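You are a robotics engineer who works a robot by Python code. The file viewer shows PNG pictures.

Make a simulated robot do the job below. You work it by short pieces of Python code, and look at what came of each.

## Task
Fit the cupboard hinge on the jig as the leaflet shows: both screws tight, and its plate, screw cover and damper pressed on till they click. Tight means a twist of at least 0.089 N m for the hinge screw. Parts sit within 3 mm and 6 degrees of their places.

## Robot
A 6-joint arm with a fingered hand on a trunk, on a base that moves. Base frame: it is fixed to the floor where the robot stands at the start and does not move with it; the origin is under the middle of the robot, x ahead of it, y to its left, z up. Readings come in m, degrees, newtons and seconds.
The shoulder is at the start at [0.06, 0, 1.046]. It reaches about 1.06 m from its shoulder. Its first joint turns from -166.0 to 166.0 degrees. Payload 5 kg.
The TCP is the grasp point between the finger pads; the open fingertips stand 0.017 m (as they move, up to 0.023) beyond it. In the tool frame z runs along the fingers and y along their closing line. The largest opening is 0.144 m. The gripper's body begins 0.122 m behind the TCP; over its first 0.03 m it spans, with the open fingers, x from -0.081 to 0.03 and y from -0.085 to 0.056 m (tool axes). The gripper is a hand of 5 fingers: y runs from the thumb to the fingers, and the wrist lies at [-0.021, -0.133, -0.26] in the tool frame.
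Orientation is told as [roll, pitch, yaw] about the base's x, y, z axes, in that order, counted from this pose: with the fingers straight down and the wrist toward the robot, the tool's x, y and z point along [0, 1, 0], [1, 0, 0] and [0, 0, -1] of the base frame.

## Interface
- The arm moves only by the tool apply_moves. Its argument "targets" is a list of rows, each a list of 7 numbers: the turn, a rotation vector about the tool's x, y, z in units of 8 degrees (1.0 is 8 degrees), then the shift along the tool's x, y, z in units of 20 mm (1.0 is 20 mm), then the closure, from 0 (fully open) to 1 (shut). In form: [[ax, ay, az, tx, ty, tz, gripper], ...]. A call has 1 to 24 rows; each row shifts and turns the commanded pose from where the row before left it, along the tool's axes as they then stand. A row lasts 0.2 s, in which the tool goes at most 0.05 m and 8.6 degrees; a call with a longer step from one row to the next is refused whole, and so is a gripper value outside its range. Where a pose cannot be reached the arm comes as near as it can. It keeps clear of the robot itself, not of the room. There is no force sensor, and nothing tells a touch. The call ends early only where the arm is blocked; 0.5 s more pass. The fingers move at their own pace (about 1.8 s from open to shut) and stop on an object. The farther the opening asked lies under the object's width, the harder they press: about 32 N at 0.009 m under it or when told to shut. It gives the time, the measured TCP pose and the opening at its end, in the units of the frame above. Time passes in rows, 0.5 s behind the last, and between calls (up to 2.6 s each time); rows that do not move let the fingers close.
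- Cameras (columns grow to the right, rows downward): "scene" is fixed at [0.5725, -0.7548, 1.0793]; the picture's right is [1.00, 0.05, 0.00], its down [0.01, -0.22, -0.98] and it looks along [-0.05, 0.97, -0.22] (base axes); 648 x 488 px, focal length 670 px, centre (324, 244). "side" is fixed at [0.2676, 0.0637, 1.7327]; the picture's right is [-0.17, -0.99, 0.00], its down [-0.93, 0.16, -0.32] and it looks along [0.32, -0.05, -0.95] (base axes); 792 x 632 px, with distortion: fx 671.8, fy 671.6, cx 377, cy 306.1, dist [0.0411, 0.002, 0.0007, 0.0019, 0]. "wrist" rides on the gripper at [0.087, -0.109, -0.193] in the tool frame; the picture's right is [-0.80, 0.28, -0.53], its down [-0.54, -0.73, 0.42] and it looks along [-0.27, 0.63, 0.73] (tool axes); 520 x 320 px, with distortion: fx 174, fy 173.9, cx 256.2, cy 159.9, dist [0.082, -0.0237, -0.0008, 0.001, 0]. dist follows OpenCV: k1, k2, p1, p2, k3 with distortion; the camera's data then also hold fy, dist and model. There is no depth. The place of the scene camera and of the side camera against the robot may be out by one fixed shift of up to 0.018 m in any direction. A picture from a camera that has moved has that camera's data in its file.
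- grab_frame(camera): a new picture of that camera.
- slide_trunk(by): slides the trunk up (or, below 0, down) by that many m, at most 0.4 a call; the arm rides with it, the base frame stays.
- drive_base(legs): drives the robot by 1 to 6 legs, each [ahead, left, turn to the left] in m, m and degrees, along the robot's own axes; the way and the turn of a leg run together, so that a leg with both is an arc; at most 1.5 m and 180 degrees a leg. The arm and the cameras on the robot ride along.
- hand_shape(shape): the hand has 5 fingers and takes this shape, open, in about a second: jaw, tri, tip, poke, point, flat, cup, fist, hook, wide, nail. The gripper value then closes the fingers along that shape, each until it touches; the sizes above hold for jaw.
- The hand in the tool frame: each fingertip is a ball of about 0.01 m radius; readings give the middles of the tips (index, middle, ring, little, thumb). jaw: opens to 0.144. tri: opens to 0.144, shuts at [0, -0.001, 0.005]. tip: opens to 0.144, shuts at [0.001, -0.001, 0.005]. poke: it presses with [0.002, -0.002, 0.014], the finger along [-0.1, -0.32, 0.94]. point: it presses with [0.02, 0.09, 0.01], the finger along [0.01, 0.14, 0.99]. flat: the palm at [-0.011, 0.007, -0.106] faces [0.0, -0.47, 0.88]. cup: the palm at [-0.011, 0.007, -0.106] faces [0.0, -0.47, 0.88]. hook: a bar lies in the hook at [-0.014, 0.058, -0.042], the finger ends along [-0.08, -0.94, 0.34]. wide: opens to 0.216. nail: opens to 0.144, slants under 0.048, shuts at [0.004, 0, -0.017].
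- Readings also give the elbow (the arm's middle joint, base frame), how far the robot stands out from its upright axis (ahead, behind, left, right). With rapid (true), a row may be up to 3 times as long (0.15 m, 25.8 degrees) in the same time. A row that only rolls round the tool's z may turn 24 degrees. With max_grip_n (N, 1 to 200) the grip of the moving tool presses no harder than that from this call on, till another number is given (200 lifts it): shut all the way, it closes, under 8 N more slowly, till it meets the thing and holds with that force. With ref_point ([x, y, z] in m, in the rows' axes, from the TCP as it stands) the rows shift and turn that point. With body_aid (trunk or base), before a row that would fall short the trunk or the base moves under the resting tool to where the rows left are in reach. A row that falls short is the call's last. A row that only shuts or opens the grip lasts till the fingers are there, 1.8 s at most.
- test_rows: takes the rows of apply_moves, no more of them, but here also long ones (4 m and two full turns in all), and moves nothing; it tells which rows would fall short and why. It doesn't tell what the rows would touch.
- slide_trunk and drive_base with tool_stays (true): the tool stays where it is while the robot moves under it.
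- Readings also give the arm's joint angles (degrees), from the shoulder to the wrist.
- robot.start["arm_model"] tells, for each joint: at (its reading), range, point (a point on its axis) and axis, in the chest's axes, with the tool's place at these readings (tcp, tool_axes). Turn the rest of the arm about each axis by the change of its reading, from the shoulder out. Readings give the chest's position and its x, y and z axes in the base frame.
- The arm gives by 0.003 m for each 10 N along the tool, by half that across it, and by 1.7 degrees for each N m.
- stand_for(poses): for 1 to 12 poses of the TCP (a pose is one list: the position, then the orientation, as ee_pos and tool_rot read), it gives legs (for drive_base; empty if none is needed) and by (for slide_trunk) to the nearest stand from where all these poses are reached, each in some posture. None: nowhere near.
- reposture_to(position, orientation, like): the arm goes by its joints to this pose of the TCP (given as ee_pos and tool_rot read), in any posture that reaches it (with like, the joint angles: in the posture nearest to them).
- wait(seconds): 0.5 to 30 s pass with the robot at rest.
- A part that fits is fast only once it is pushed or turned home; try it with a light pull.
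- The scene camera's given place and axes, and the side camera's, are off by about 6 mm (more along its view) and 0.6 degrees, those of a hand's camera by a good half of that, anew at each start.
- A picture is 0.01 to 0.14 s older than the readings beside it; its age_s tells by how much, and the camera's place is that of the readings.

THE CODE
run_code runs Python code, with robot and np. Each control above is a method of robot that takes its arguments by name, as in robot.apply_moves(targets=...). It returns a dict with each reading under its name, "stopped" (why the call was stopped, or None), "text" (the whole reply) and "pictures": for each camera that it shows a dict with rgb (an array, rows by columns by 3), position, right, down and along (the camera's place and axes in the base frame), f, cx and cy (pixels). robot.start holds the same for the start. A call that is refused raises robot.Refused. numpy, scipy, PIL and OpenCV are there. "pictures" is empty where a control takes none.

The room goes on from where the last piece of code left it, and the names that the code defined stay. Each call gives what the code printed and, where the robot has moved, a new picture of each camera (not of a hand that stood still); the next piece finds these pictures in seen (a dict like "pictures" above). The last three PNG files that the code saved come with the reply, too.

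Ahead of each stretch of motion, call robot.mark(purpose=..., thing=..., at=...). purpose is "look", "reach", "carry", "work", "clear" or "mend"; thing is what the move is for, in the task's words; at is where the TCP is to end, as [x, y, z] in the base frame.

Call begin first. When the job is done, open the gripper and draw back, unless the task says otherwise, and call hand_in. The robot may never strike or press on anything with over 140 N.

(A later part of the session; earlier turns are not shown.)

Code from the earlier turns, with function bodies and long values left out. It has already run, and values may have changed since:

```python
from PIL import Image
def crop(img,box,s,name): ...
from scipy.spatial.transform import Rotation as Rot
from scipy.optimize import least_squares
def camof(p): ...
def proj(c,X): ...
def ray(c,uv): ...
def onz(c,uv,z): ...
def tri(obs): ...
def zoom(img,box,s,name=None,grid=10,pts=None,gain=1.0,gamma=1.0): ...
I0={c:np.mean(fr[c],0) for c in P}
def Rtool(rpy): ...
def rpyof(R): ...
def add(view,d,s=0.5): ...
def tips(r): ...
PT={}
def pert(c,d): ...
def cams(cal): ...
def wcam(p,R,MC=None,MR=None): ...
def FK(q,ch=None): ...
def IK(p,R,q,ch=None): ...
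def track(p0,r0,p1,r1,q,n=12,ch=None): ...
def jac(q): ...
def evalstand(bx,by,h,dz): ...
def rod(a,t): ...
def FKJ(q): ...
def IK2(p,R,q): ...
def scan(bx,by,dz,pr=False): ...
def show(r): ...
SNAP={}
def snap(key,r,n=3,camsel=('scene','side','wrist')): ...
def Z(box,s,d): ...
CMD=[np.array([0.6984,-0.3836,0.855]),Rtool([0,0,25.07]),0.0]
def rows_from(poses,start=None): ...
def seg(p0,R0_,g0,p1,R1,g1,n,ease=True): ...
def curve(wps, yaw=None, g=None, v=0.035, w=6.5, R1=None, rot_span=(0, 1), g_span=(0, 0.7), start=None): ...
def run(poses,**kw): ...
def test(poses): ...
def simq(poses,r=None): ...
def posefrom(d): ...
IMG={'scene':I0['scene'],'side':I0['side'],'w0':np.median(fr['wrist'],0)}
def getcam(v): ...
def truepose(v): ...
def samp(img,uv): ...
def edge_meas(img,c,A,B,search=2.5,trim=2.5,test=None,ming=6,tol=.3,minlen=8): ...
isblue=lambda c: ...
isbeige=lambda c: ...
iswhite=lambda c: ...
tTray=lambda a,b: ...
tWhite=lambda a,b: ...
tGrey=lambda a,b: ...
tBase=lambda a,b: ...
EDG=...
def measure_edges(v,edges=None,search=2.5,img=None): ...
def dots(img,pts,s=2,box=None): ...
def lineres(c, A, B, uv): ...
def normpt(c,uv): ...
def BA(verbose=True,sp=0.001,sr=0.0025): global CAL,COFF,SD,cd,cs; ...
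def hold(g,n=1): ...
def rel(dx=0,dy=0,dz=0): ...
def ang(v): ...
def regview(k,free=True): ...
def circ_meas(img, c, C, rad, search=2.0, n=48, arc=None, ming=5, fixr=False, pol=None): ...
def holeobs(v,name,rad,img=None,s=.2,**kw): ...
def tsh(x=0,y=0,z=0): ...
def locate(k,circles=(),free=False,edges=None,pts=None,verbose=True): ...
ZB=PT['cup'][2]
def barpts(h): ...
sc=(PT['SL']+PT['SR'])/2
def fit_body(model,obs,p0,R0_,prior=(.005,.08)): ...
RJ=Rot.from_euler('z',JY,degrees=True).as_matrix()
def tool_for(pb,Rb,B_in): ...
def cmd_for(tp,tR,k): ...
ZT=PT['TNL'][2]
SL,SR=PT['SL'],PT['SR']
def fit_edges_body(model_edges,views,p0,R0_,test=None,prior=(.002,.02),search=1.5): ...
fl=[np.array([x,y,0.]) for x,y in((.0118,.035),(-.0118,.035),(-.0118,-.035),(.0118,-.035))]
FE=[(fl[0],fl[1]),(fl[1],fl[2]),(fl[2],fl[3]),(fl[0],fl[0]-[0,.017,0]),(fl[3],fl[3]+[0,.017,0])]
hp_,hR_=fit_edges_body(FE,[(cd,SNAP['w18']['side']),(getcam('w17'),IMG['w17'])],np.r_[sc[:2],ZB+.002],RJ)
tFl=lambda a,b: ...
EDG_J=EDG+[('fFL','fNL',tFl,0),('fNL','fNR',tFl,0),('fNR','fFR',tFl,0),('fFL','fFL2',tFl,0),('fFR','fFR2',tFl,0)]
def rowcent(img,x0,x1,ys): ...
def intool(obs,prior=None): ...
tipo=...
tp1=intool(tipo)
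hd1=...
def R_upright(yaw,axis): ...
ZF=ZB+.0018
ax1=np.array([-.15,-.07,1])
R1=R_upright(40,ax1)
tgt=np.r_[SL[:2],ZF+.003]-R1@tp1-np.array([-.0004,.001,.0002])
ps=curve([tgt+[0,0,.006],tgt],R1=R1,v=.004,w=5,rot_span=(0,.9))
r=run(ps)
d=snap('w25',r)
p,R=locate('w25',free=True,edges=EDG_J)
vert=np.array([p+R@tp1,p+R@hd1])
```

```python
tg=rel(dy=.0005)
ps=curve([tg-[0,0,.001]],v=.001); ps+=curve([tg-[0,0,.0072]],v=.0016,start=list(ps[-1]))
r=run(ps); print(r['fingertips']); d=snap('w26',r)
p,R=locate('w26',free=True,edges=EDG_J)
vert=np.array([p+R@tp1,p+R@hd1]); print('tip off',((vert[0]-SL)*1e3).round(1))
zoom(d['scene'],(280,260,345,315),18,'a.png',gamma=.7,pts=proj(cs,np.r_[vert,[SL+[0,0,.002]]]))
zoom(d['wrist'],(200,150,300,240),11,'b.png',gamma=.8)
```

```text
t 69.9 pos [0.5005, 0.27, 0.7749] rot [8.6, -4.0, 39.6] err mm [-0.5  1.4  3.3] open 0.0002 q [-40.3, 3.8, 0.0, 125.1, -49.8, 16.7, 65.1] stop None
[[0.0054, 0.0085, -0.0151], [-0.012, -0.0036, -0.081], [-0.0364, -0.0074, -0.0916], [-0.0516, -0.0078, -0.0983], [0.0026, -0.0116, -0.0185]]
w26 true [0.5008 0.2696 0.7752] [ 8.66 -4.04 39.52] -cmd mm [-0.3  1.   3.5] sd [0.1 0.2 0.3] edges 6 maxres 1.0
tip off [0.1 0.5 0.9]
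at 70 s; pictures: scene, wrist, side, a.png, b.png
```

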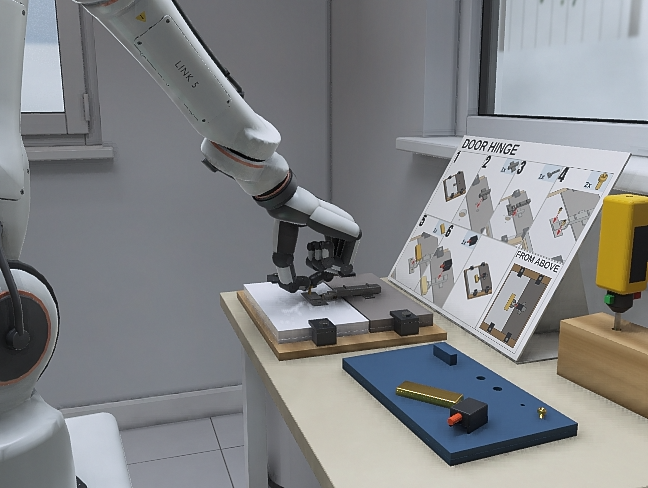

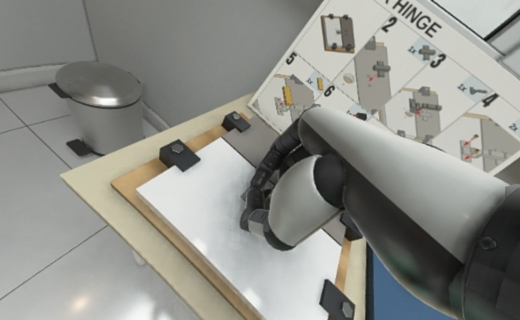

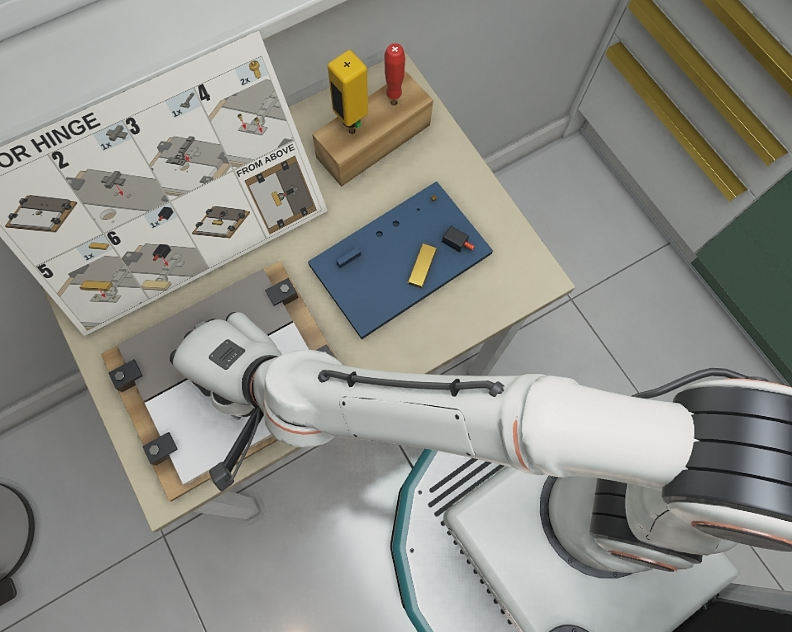

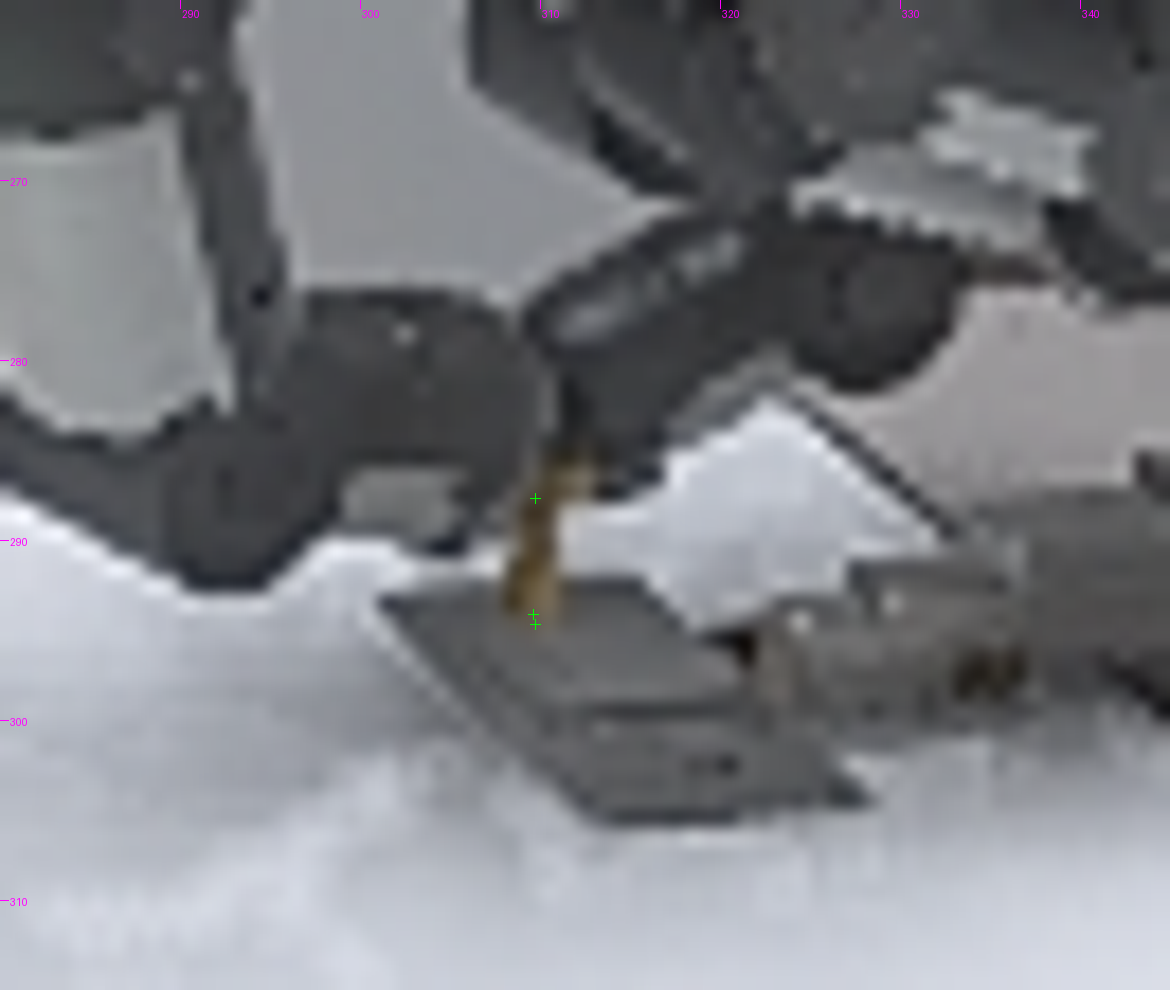

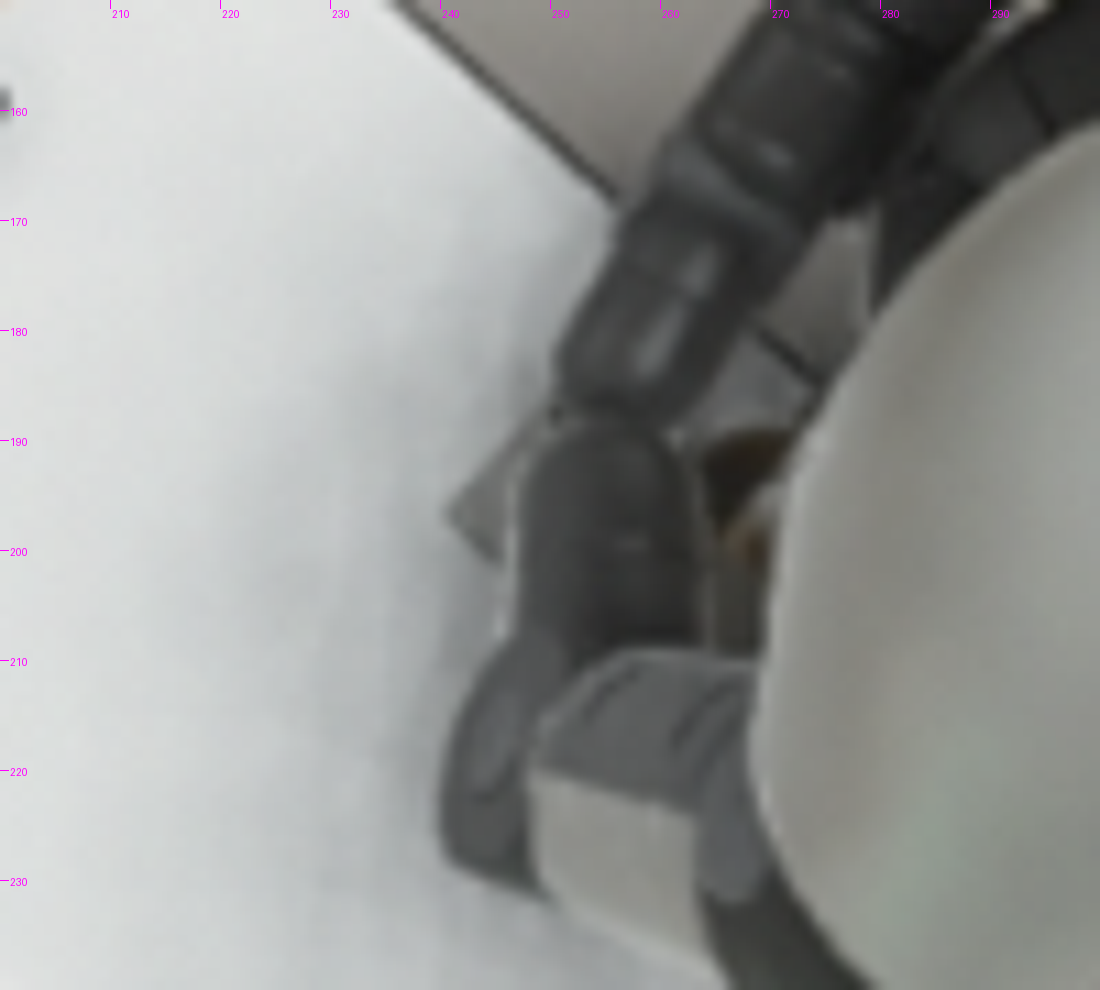

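```python
d=snap('w26',r,n=7)
for k,(y0,y1) in (('w24',(268,283)),('w25',(281,298)),('w26',(281,298))):
    a=SNAP[k]['scene'][y0:y1,305:315]; print(k,'cols 305..314')
    for i in range(a.shape[0]): print(y0+i,(a[i,:,0]-a[i,:,2]).round(0).astype(int),a[i].mean(1).round(0).astype(int))
im=Image.new('RGB',(1500,900))
for i,k in enumerate(('w25','w26')):
    a=np.clip(255*(SNAP[k]['scene']/255)**.7,0,255).astype(np.uint8); im.paste(Image.fromarray(a).crop((297,272,322,302)).resize((750,900),Image.NEAREST),(750*i,0))
im.save('a.png')
zoom(d['side'],(190,340,290,430),10,'b.png',gamma=.7,pts=proj(cd,np.array([SL,SR])))
```

```text
w24 cols 305..314
268 [-2 -3  0  2  1  0 -1 -2 -3 -4] [38 31 22 38 43 22 30 33 35 32]
269 [-2  2  7 10  9  5  1 -1 -2 -3] [35 33 51 51 39 21 29 33 38 35]
270 [ 0  8 19 16 27 21 10  2 -3 -4] [43 62 22  8 15 53 29 39 40 35]
271 [ 1 12 27 41 47 40 26  8 -1 -5] [37 24 72 75 89 86 68 35 41 36]
272 [-1  8 26 45 53 48 31 11 -2 -6] [ 22  20  86  85  91 101 109  41  47  47]
273 [-6  0 17 37 46 36 20  5 -4 -6] [119 122 123  64  60  87  45  21  27  27]
274 [-7 -3 13 31 34 21  5 -4 -6 -7] [118 123  80  37  51  69 132 122 123 121]
275 [-7 -2 13 29 27 11 -3 -7 -7 -8] [115 126  53  36  41 119 122 117 118 117]
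276 [-7  0 17 32 25  7 -6 -9 -9 -8] [115 127  53  36  30 114 116 115 114 114]
277 [ -7   2  21  35  24   3  -8 -11 -11 -11] [112 125  30 148  49 103 106 105 103 103]
278 [-10   0  20  31  17  -3 -12 -14 -15 -15] [103 143  35 102  96 175 165 183 183 200]
279 [-14  -6   8  15   4 -10 -15 -17 -17 -17] [196 206  78  98 120 194 185 185 183 183]
280 [-17 -13  -6  -4  -9 -15 -17 -18 -17 -17] [180 185 192 172 189 183 178 180 180 181]
281 [-17 -17 -15 -15 -14 -17 -17 -17 -18 -18] [179 177 175 176 176 179 177 179 180 181]
282 [-18 -17 -18 -17 -17 -17 -18 -18 -18 -17] [175 175 173 172 172 177 178 177 177 179]
w25 cols 305..314
281 [-2 -2 -2 -2 -3 -3 -3 -3 -3 -4] [32 33 33 33 42 32 21 28 40 39]
282 [-2 -2 -2 -2 -1  0  0 -1 -3 -4] [33 35 35 35 44 59 21 27 30 36]
283 [-3 -2 -2 -1  4  8 10  7  1 -3] [31 35 35 36 43 26 20 39 27 34]
284 [-2 -3 -2  3 14 24 24 15  4 -4] [54 35 31 42 53 63 59 68 38 44]
285 [-4 -3 -1  8 21 31 27 14 -1 -9] [32 30 33 51 36 77 64 60 19 36]
286 [ -5  -4  -1  11  23  26  14   0 -10 -14] [ 47  44  75  73  35  57 110 168 163 221]
287 [ -7  -6   0  13  21  16   0 -13 -18 -19] [ 35  33  43  29  37  48 189 185 187 184]
288 [-11 -10  -3  12  21  11  -7 -17 -20 -19] [ 81 115 215  43  12  38 191 168 178 178]
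289 [-15 -15  -5  13  25  14  -6 -17 -19 -18] [192 175 185  44  35  36 187 164 172 177]
290 [-18 -14  -4  17  29  20  -2 -15 -16 -16] [154 163 193  46  65  76 177 172 181 181]
291 [-15 -11   0  20  34  24   3  -9 -12 -13] [170 170 155  43  70 126 160 163 147 149]
292 [-9 -7  4 20 29 21  5 -5 -7 -8] [114  80  85  46  77  94  45  46  44  42]
293 [-4 -2  3 11 16 12  2 -3 -3 -4] [50 52 54 55 83 54 45 54 54 54]
294 [-3 -2  1  5  5  2 -1 -2 -2 -2] [54 59 56 57 56 74 57 58 57 59]
295 [-2 -3 -1 -1 -1 -1 -1 -1 -2 -3] [62 60 59 58 59 65 65 62 59 59]
296 [-2 -2 -2 -2 -2  0  0  0  0 -3] [57 44 62 61 58 63 63 64 64 64]
297 [-4 -2 -2 -3 -2 -1  0  0 -1 -2] [55 59 49 68 75 72 66 70 71 71]
w26 cols 305..314
281 [-2 -3 -3 -2 -2 -3 -2 -3 -4 -3] [36 35 34 36 41 57 16 28 34 34]
282 [-2 -1 -2 -3 -2 -3 -3 -3 -4 -3] [35 35 36 35 42 60 15 19 34 34]
283 [-2 -2 -2 -3 -3 -3 -3 -2 -4 -4] [35 36 37 37 43 62 19 20 35 39]
284 [-2 -2 -3 -3 -2 -1  0  0 -3 -3] [35 37 37 35 47 29 19 26 24 29]
285 [-2 -3 -2 -2  1  6  9  9  2 -3] [31 33 34 33 53 28 20 34 20 27]
286 [-2 -3 -3  0  7 17 21 17  5 -3] [55 31 30 35 55 37 55 70 40 45]
287 [-2 -3 -2  3 13 20 21 13  0 -8] [30 27 33 57 42 34 53 68 23 30]
288 [ -3  -3  -2   6  17  18  10   0  -9 -14] [ 58  34  69  54  26  40 133 152 171 195]
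289 [ -5  -6  -2   9  21  17   1 -10 -15 -17] [ 31  54  54  61  38  51 164 163 159 159]
290 [ -8  -9  -4  12  24  20   1 -12 -15 -16] [ 25 109 138  90  40  43 146 153 156 160]
291 [-10  -9  -2  16  30  24   5  -9 -12 -12] [128 171 184  46  35  60 126 140 130 134]
292 [-9 -6  2 20 35 30 10 -4 -8 -8] [82 67 74 37 49 67 46 46 44 40]
293 [-4 -2  4 18 31 27 11 -1 -4 -5] [49 49 53 28 55 68 49 48 51 51]
294 [-2 -1  2  9 18 16  5 -2 -4 -4] [54 53 57 53 56 66 54 58 60 60]
295 [-3 -2 -2  1  5  4  0 -3 -3 -3] [56 56 64 62 62 70 68 68 67 65]
296 [-3 -3 -2 -3 -2 -2 -2 -3 -3 -3] [56 50 60 63 63 61 69 69 67 67]
297 [-4 -3 -3 -2 -3 -3 -3 -3 -3 -3] [48 59 45 63 66 67 63 75 73 70]
at 70 s; pictures: a.png, b.png
```

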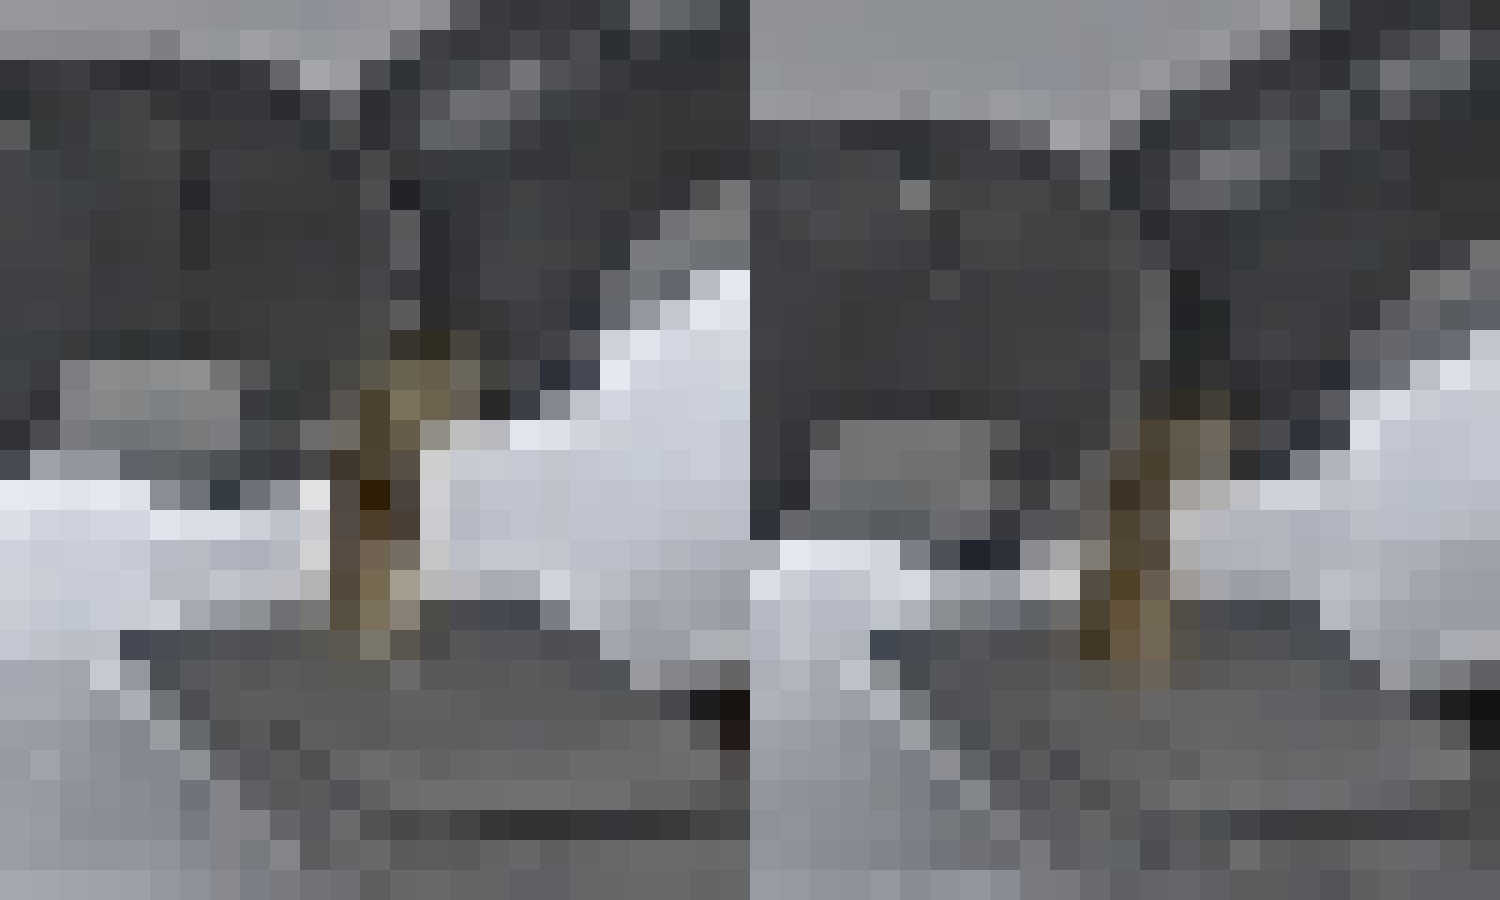

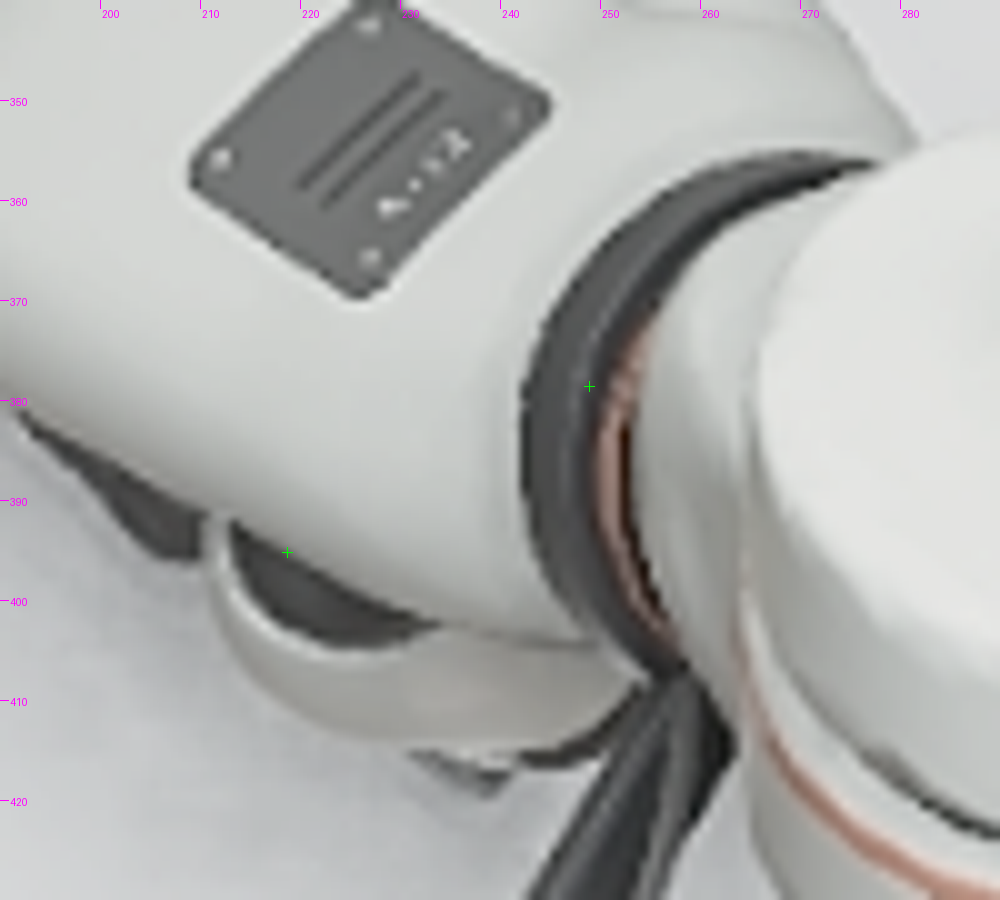

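```python
z_stop=CMD[0][2]; c0=CMD[0].copy()
def probe(dx,dy,up=.0042,down=.0008):
    a=np.r_[CMD[0][:2],z_stop+up]; b=np.r_[c0[0]+dx,c0[1]+dy,z_stop+up]; c=np.r_[b[:2],z_stop+down]
    return [((CMD[0]+a)/2,CMD[1],1.0),(a,CMD[1],1.0),(b,CMD[1],1.0),(b,CMD[1],1.0),((2*b+c)/3,CMD[1],1.0),((b+2*c)/3,CMD[1],1.0),(c,CMD[1],1.0)]
def screwlook(k,r,hole,box=(297,272,322,302),prev=None):
    d=snap(k,r); p,R=locate(k,free=True,edges=EDG_J); print('tip off',((p+R@tp1-hole)*1e3).round(1),r['fingertips'][0],r['fingertips'][4])
    ks=([prev] if prev else [])+[k]; im=Image.new('RGB',(750*len(ks),900))
    for i,kk in enumerate(ks):
        a=np.clip(255*(SNAP[kk]['scene']/255)**.7,0,255).astype(np.uint8); im.paste(Image.fromarray(a).crop(box).resize((750,900),Image.NEAREST),(750*i,0))
    im.save('a.png'); return p,R
r=run(probe(-.0003,-.0011)); p,R=screwlook('w27',r,SL,prev='w26')
```

```text
t 71.3 pos [0.5, 0.2665, 0.776] rot [8.6, -4.0, 39.6] err mm [-0.7 -1.   3.6] open 0.0001 q [-40.4, 3.6, 0.0, 125.3, -49.7, 16.8, 65.0] stop None
w27 true [0.5001 0.2684 0.7754] [ 8.65 -4.02 39.54] -cmd mm [-0.7  0.9  2.9] sd [0.1 0.2 0.3] edges 6 maxres 1.9
tip off [-0.6 -0.7  1.1] [0.004, 0.0096, -0.0165] [0.0026, -0.0116, -0.0185]
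at 71 s; pictures: scene, wrist, side, a.png
```

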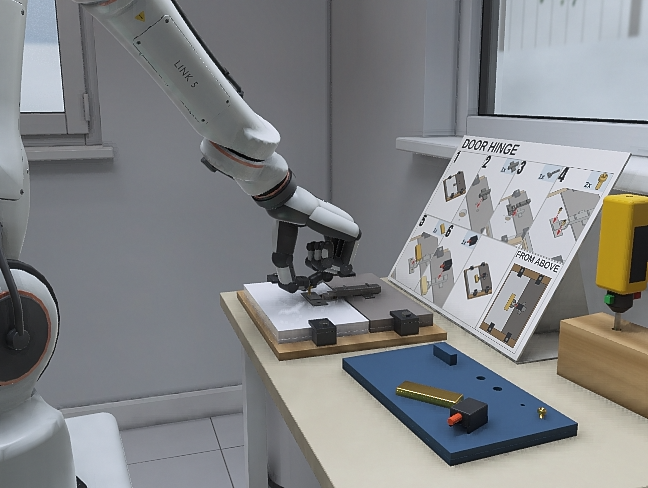

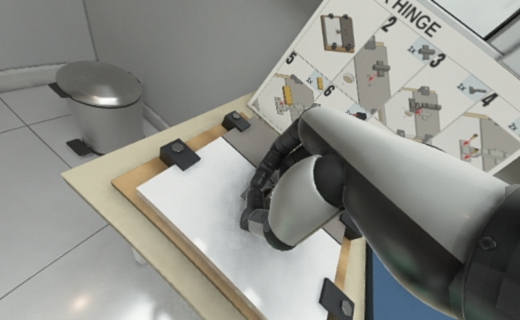

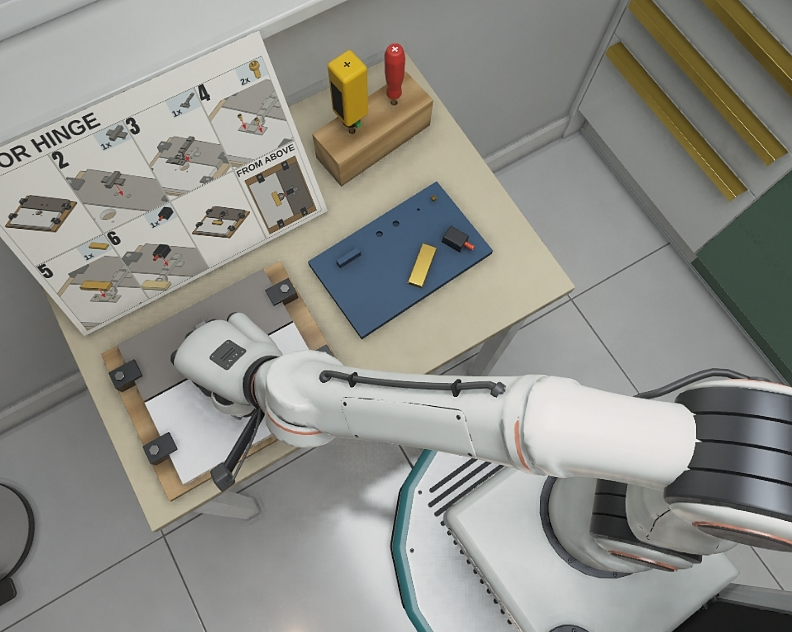

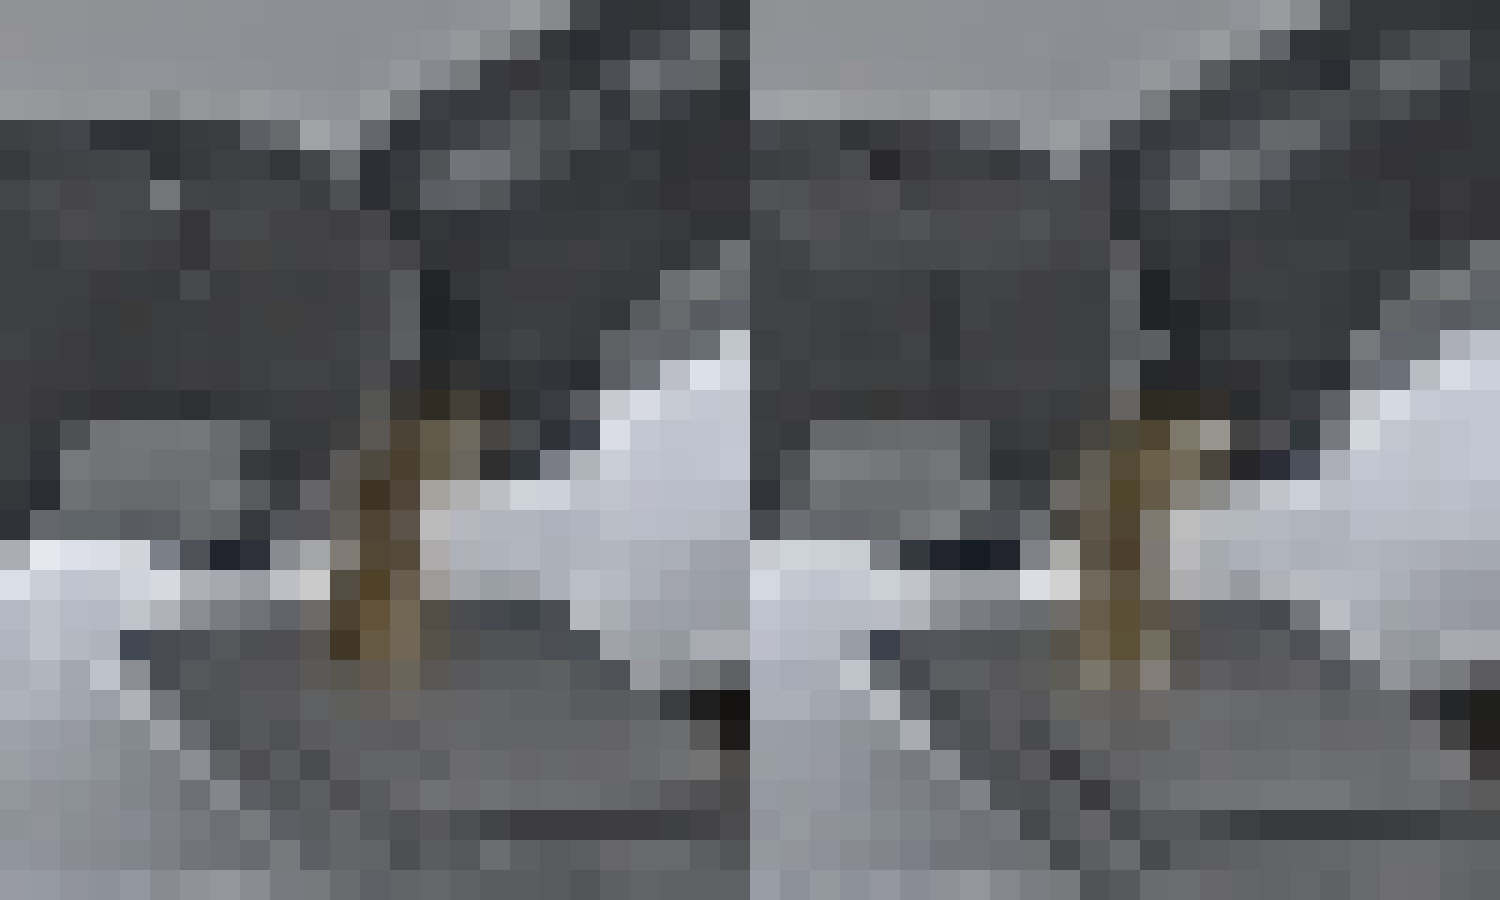

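```python
robot.mark(purpose='clear',thing='hinge screw',at=[float(CMD[0][0]),float(CMD[0][1]),0.81])
b=np.r_[CMD[0][0]+.0001,CMD[0][1]+.0006,z_stop+.0032]
ps=[((CMD[0]+b)/2,CMD[1],1.0),(b,CMD[1],1.0),(b,CMD[1],1.0),(b,CMD[1],.96),(b,CMD[1],.96)]
r=run(ps); p,R=screwlook('w28',r,SL,prev='w27')
```

```text
t 73.4 pos [0.5, 0.2664, 0.7761] rot [8.5, -3.9, 39.6] err mm [-0.8 -1.7  1.3] open 0.0062 q [-40.4, 3.6, 0.0, 125.3, -49.3, 16.9, 64.5] stop None
w28 true [0.5    0.2683 0.7755] [ 8.58 -3.94 39.57] -cmd mm [-0.8  0.2  0.6] sd [0.1 0.2 0.3] edges 6 maxres 1.9
tip off [-0.6 -0.8  1.2] [0.0042, 0.0134, -0.0155] [0.0026, -0.0136, -0.0179]
at 73 s; pictures: scene, wrist, side, a.png
```

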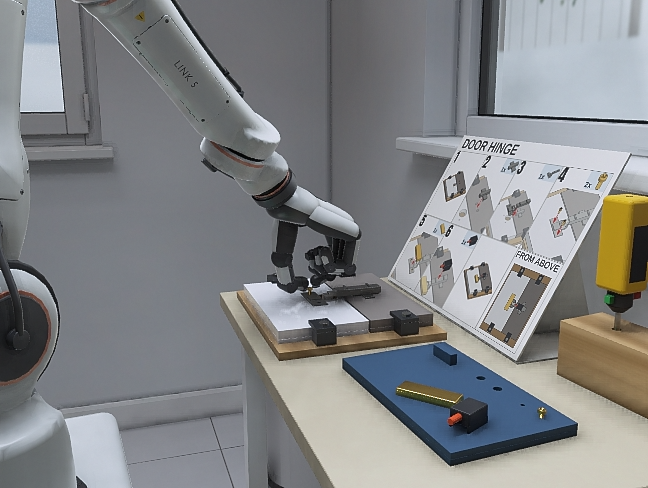

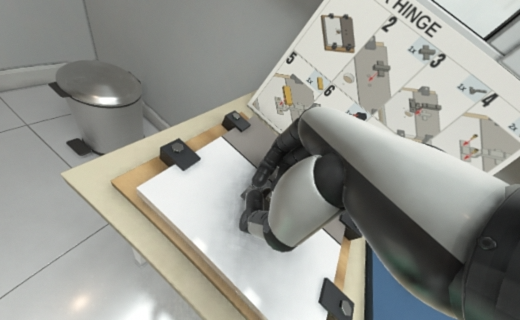

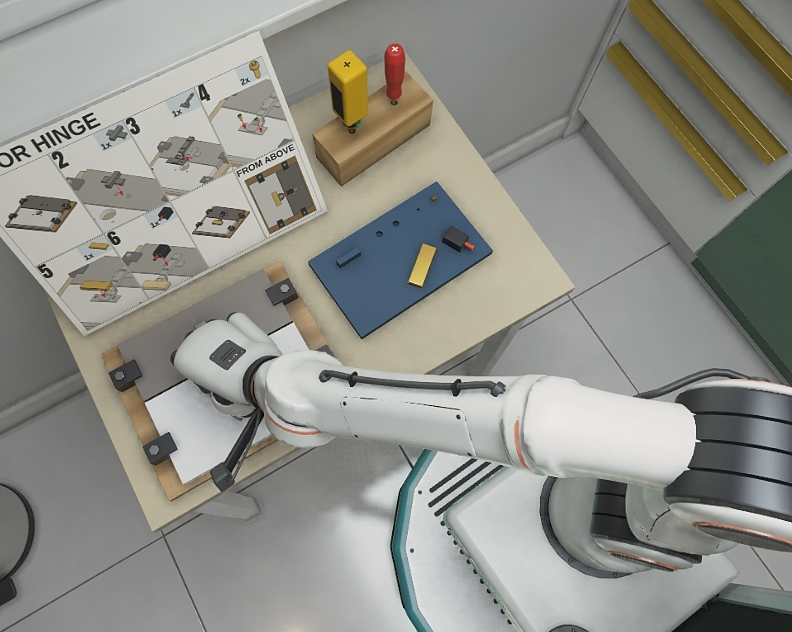

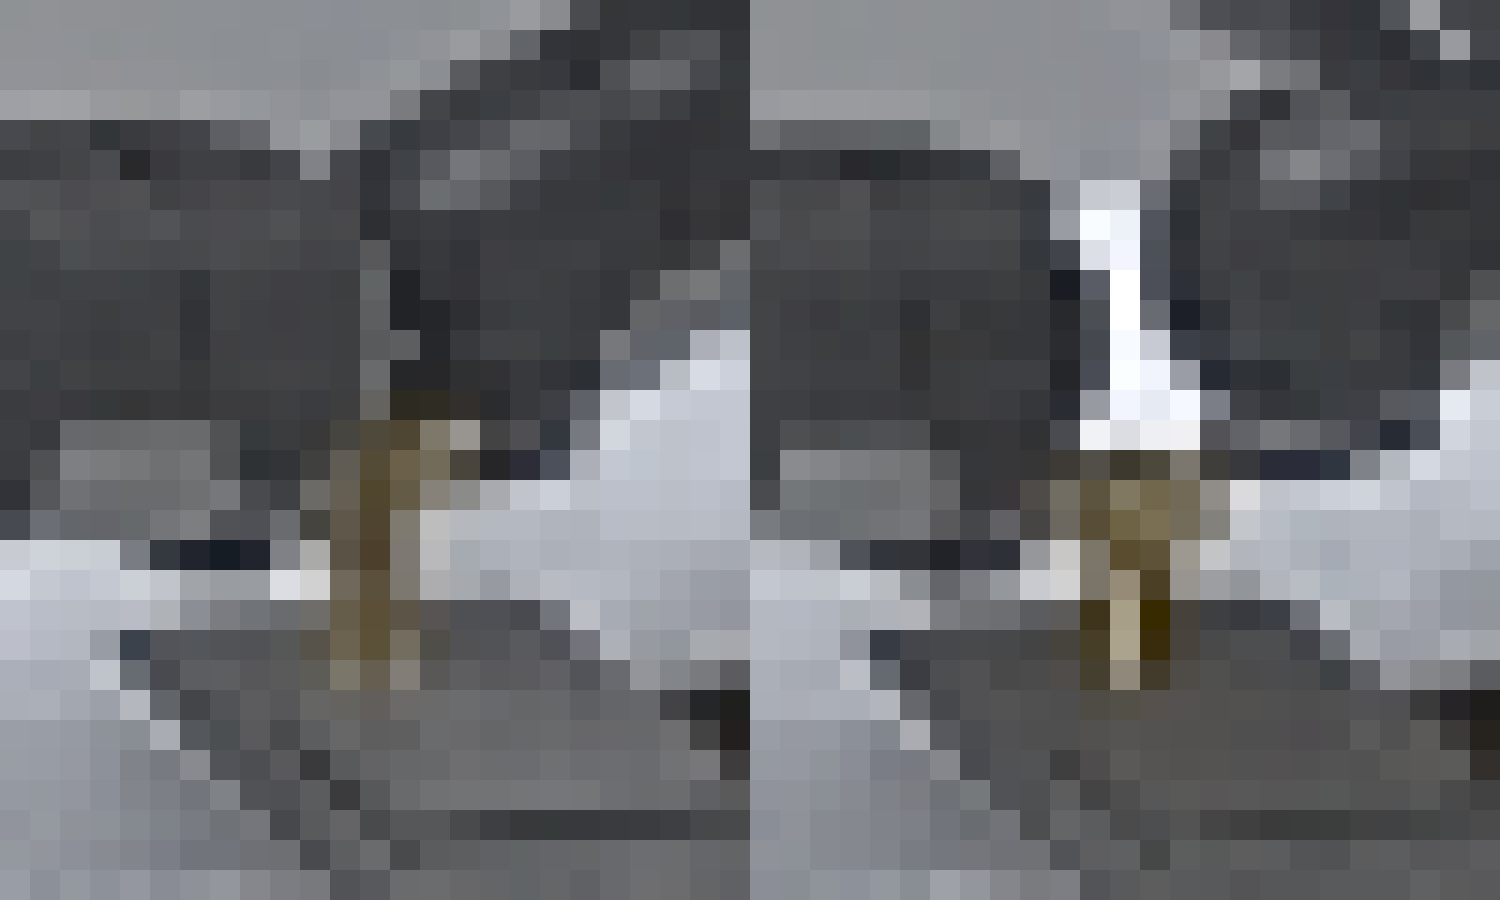

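```python
print(proj(cs,np.r_[PT['s1'][:2],ZT]),proj(getcam('w23'),np.r_[PT['s1'][:2],ZT]),(225+201/16,165+580/16))
ps=hold(.85,1); R2=Rtool([0,0,50]); tg=PT['s2']-R2@np.array([.0042,-.001,0])
ps+=curve([rel(dz=.045),[0.62,0.13,0.83],[tg[0]-.01,tg[1]+.02,0.81],[tg[0]+.0004,tg[1]-.0003,0.772]],R1=R2,v=.03,start=list(ps[-1]),rot_span=(.12,.8))
robot.mark(purpose='reach',thing='second hinge screw',at=[float(tg[0]),float(tg[1]),0.751])
test(ps); simq(ps)
r=run(ps); print(r['fingertips']); d=snap('w29',r)
p,R=locate('w29',free=True); print('screw in tool',R.T@(PT['s2']-p))
zoom(d['scene'],(485,355,585,435),12,'a.png',gamma=.7,pts=proj(cs,np.r_[p+np.array(r['fingertips'])@R.T,[PT['s2']]]))
zoom(d['wrist'],(215,160,295,240),12,'b.png',gamma=.6,pts=proj(getcam('w29'),np.r_[p+np.array(r['fingertips'])@R.T,[PT['s2']]]))
im=Image.new('RGB',(1500,700)); im.paste(zoom(d['scene'],(295,275,345,315),15,gamma=.8,pts=proj(cs,np.array([SL+[0,0,z] for z in(.002,.0125)]))),(0,0)); im.paste(zoom(d['side'],(205,365,262,410),13,pts=proj(cd,np.array([SL+[0,0,z] for z in(.002,.0125)]))),(750,0)); im.save('c.png')
```

```text
[522.5372 405.1247] [237.1842 201.2074] (237.5625, 201.25)
every row is in reach
fingertips at the last pose, as now bent (base frame): [[0.774, -0.088, 0.787], [0.774, -0.114, 0.841], [0.791, -0.131, 0.855], [0.801, -0.143, 0.861], [0.757, -0.11, 0.79]]
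end q [ 22.   9.   0. 117.  36.  43. -92.] minsv 0.032 max dq 15.2 e 0.0
t 78.5 pos [0.7674, -0.1016, 0.7725] rot [0.3, 0.0, 50.1] err mm [-1.3  0.3  0.5] open 0.021 q [21.8, 8.4, 0.0, 117.5, 36.1, 42.9, -92.3] stop None
[[0.0043, 0.0217, -0.0167], [-0.0126, -0.0064, -0.0674], [-0.0353, -0.0094, -0.0791], [-0.052, -0.0103, -0.0885], [0.0032, -0.022, -0.0179]]
w29 true [ 0.7678 -0.1013  0.7718] [ 0.3  -0.06 50.07] -cmd mm [-0.9  0.5 -0.2] sd [0.4 0.3 0.4] edges 5 maxres 0.7
screw in tool [ 0.0036 -0.0009  0.0096]
at 79 s; pictures: scene, wrist, side, a.png, b.png, c.png
```

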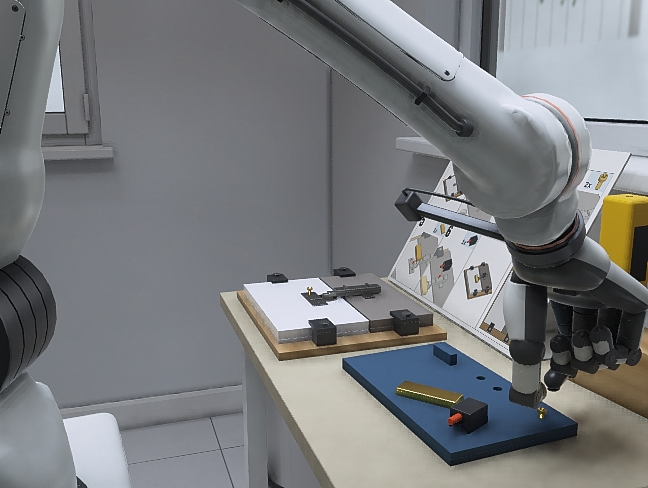

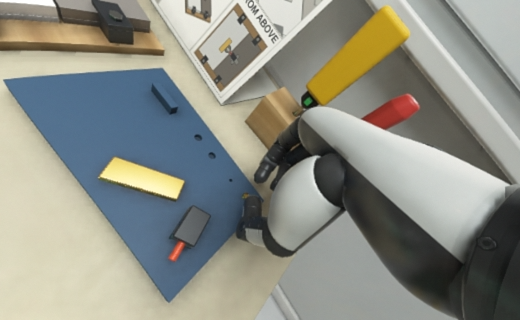

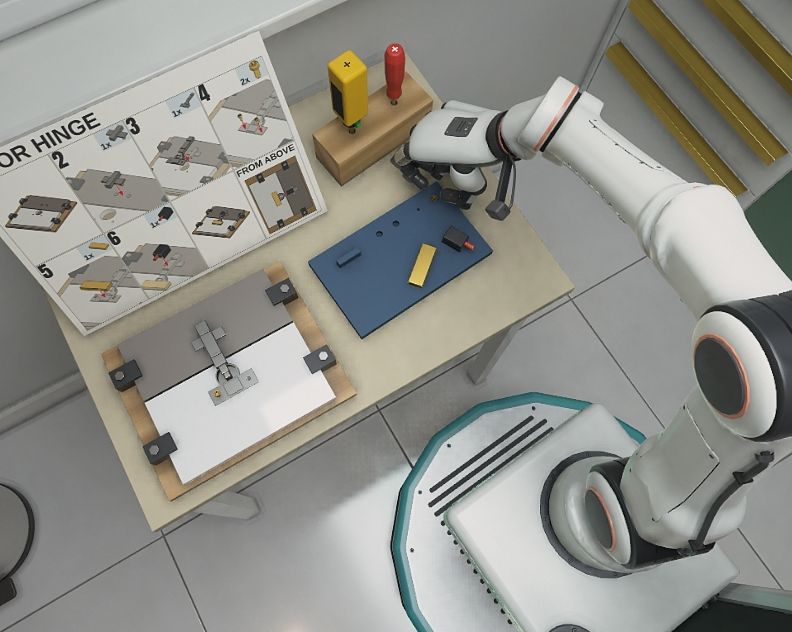

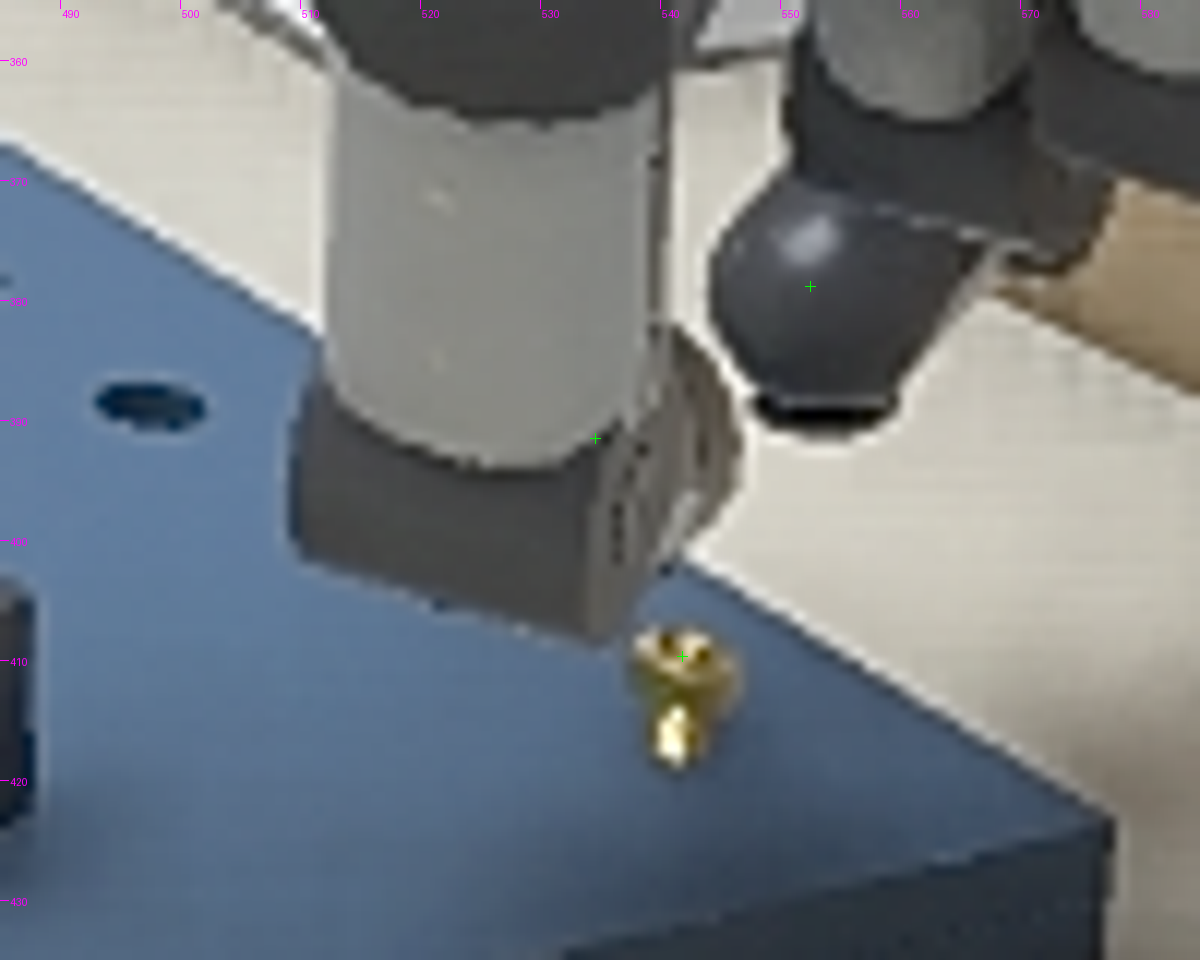

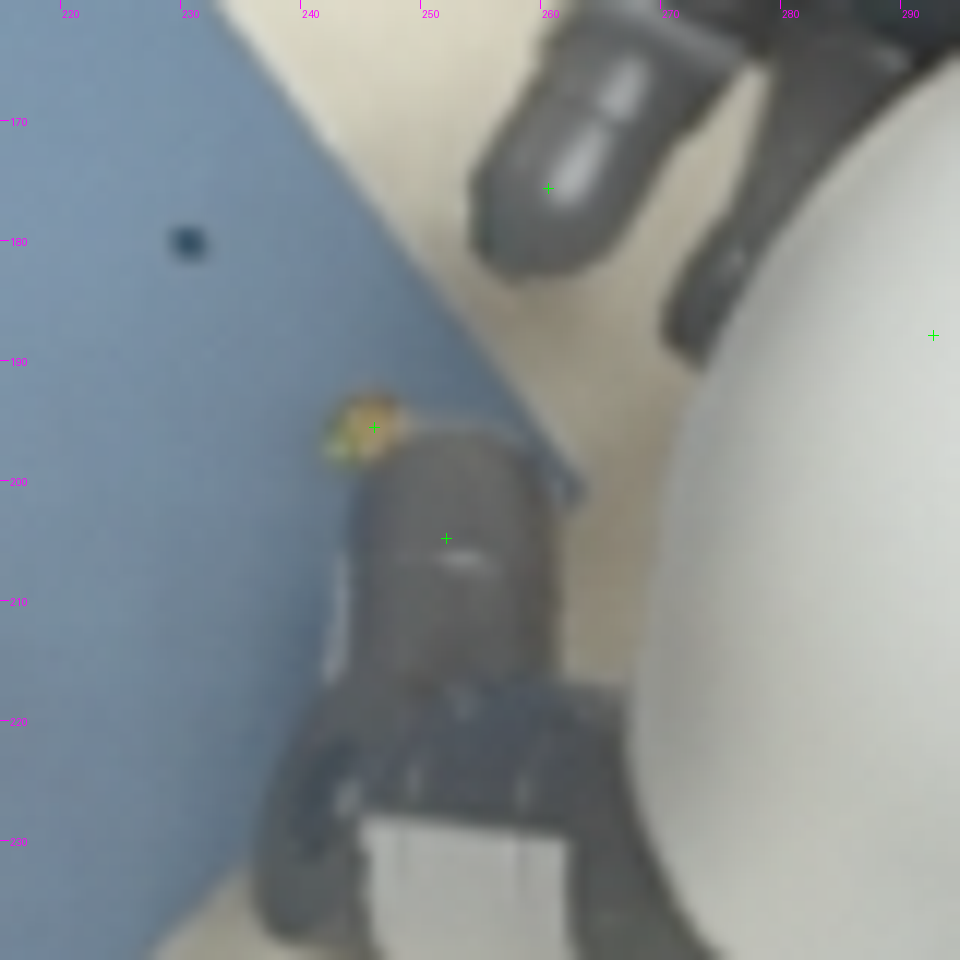

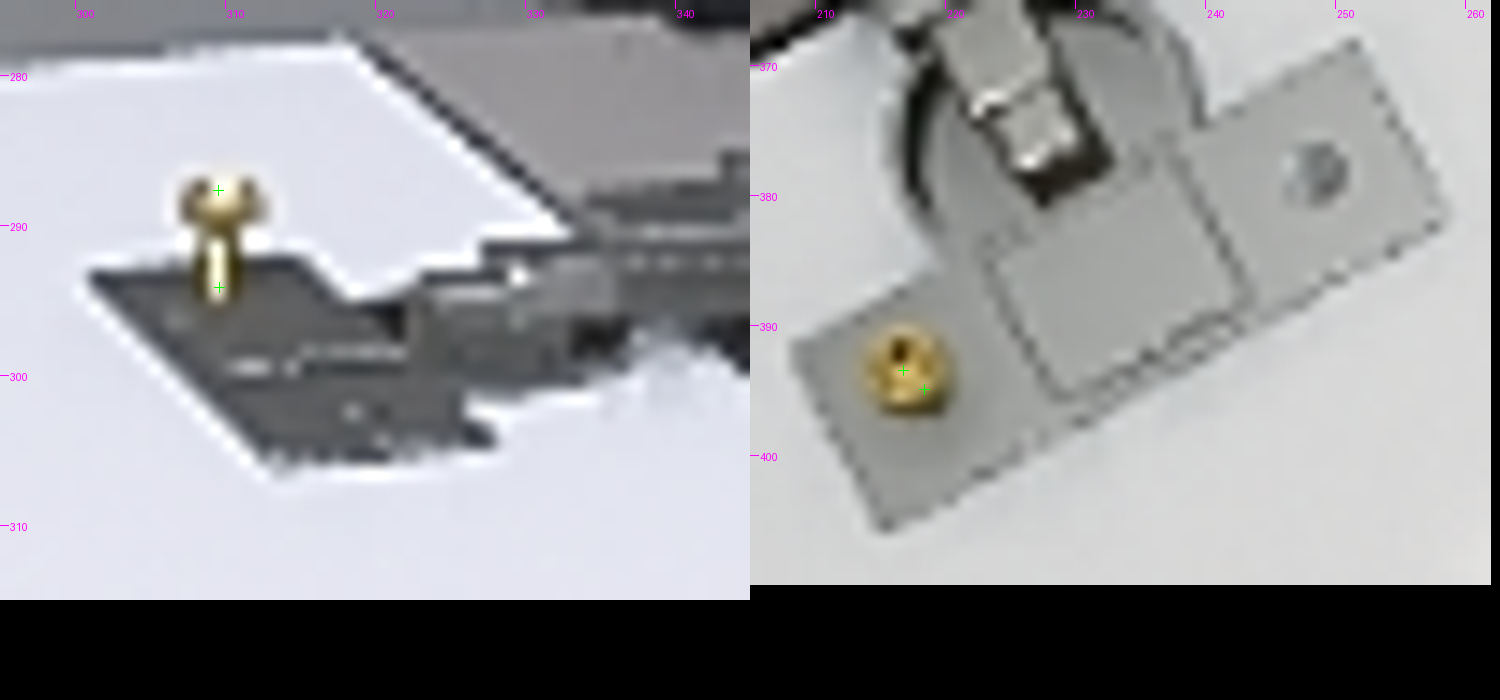

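```python
tg=CMD[0]+tsh(-.0008,0)
r=run(curve([[tg[0],tg[1],0.7508]],v=.007)); print(r['fingertips']); d=snap('w30',r)
p,R=locate('w30',free=True); print('screw in tool',R.T@(PT['s2']-p))
zoom(d['scene'],(505,375,585,435),14,'a.png',gamma=.7,pts=proj(cs,np.r_[p+np.array(r['fingertips'])@R.T,[PT['s2']]]))
zoom(d['wrist'],(225,165,285,225),16,'b.png',gamma=.6,pts=proj(getcam('w30'),np.r_[p+np.array(r['fingertips'])@R.T,[PT['s2']]]))
```

```text
t 79.6 pos [0.7682, -0.1006, 0.7507] rot [0.5, 0.1, 50.0] err mm [-1.2  1.8 -0.1] open 0.021 q [21.8, 10.3, 0.0, 118.4, 39.6, 40.8, -95.3] stop None
[[0.0043, 0.0217, -0.0167], [-0.0126, -0.0064, -0.0674], [-0.0353, -0.0094, -0.0791], [-0.052, -0.0103, -0.0885], [0.0032, -0.022, -0.0179]]
w30 true [ 0.7684 -0.1013  0.7506] [ 0.46  0.08 50.08] -cmd mm [-1.   1.1 -0.2] sd [0.4 0.3 0.4] edges 3 maxres 0.7
screw in tool [ 0.0041 -0.0013 -0.0116]
at 80 s; pictures: scene, wrist, side, a.png, b.png
```

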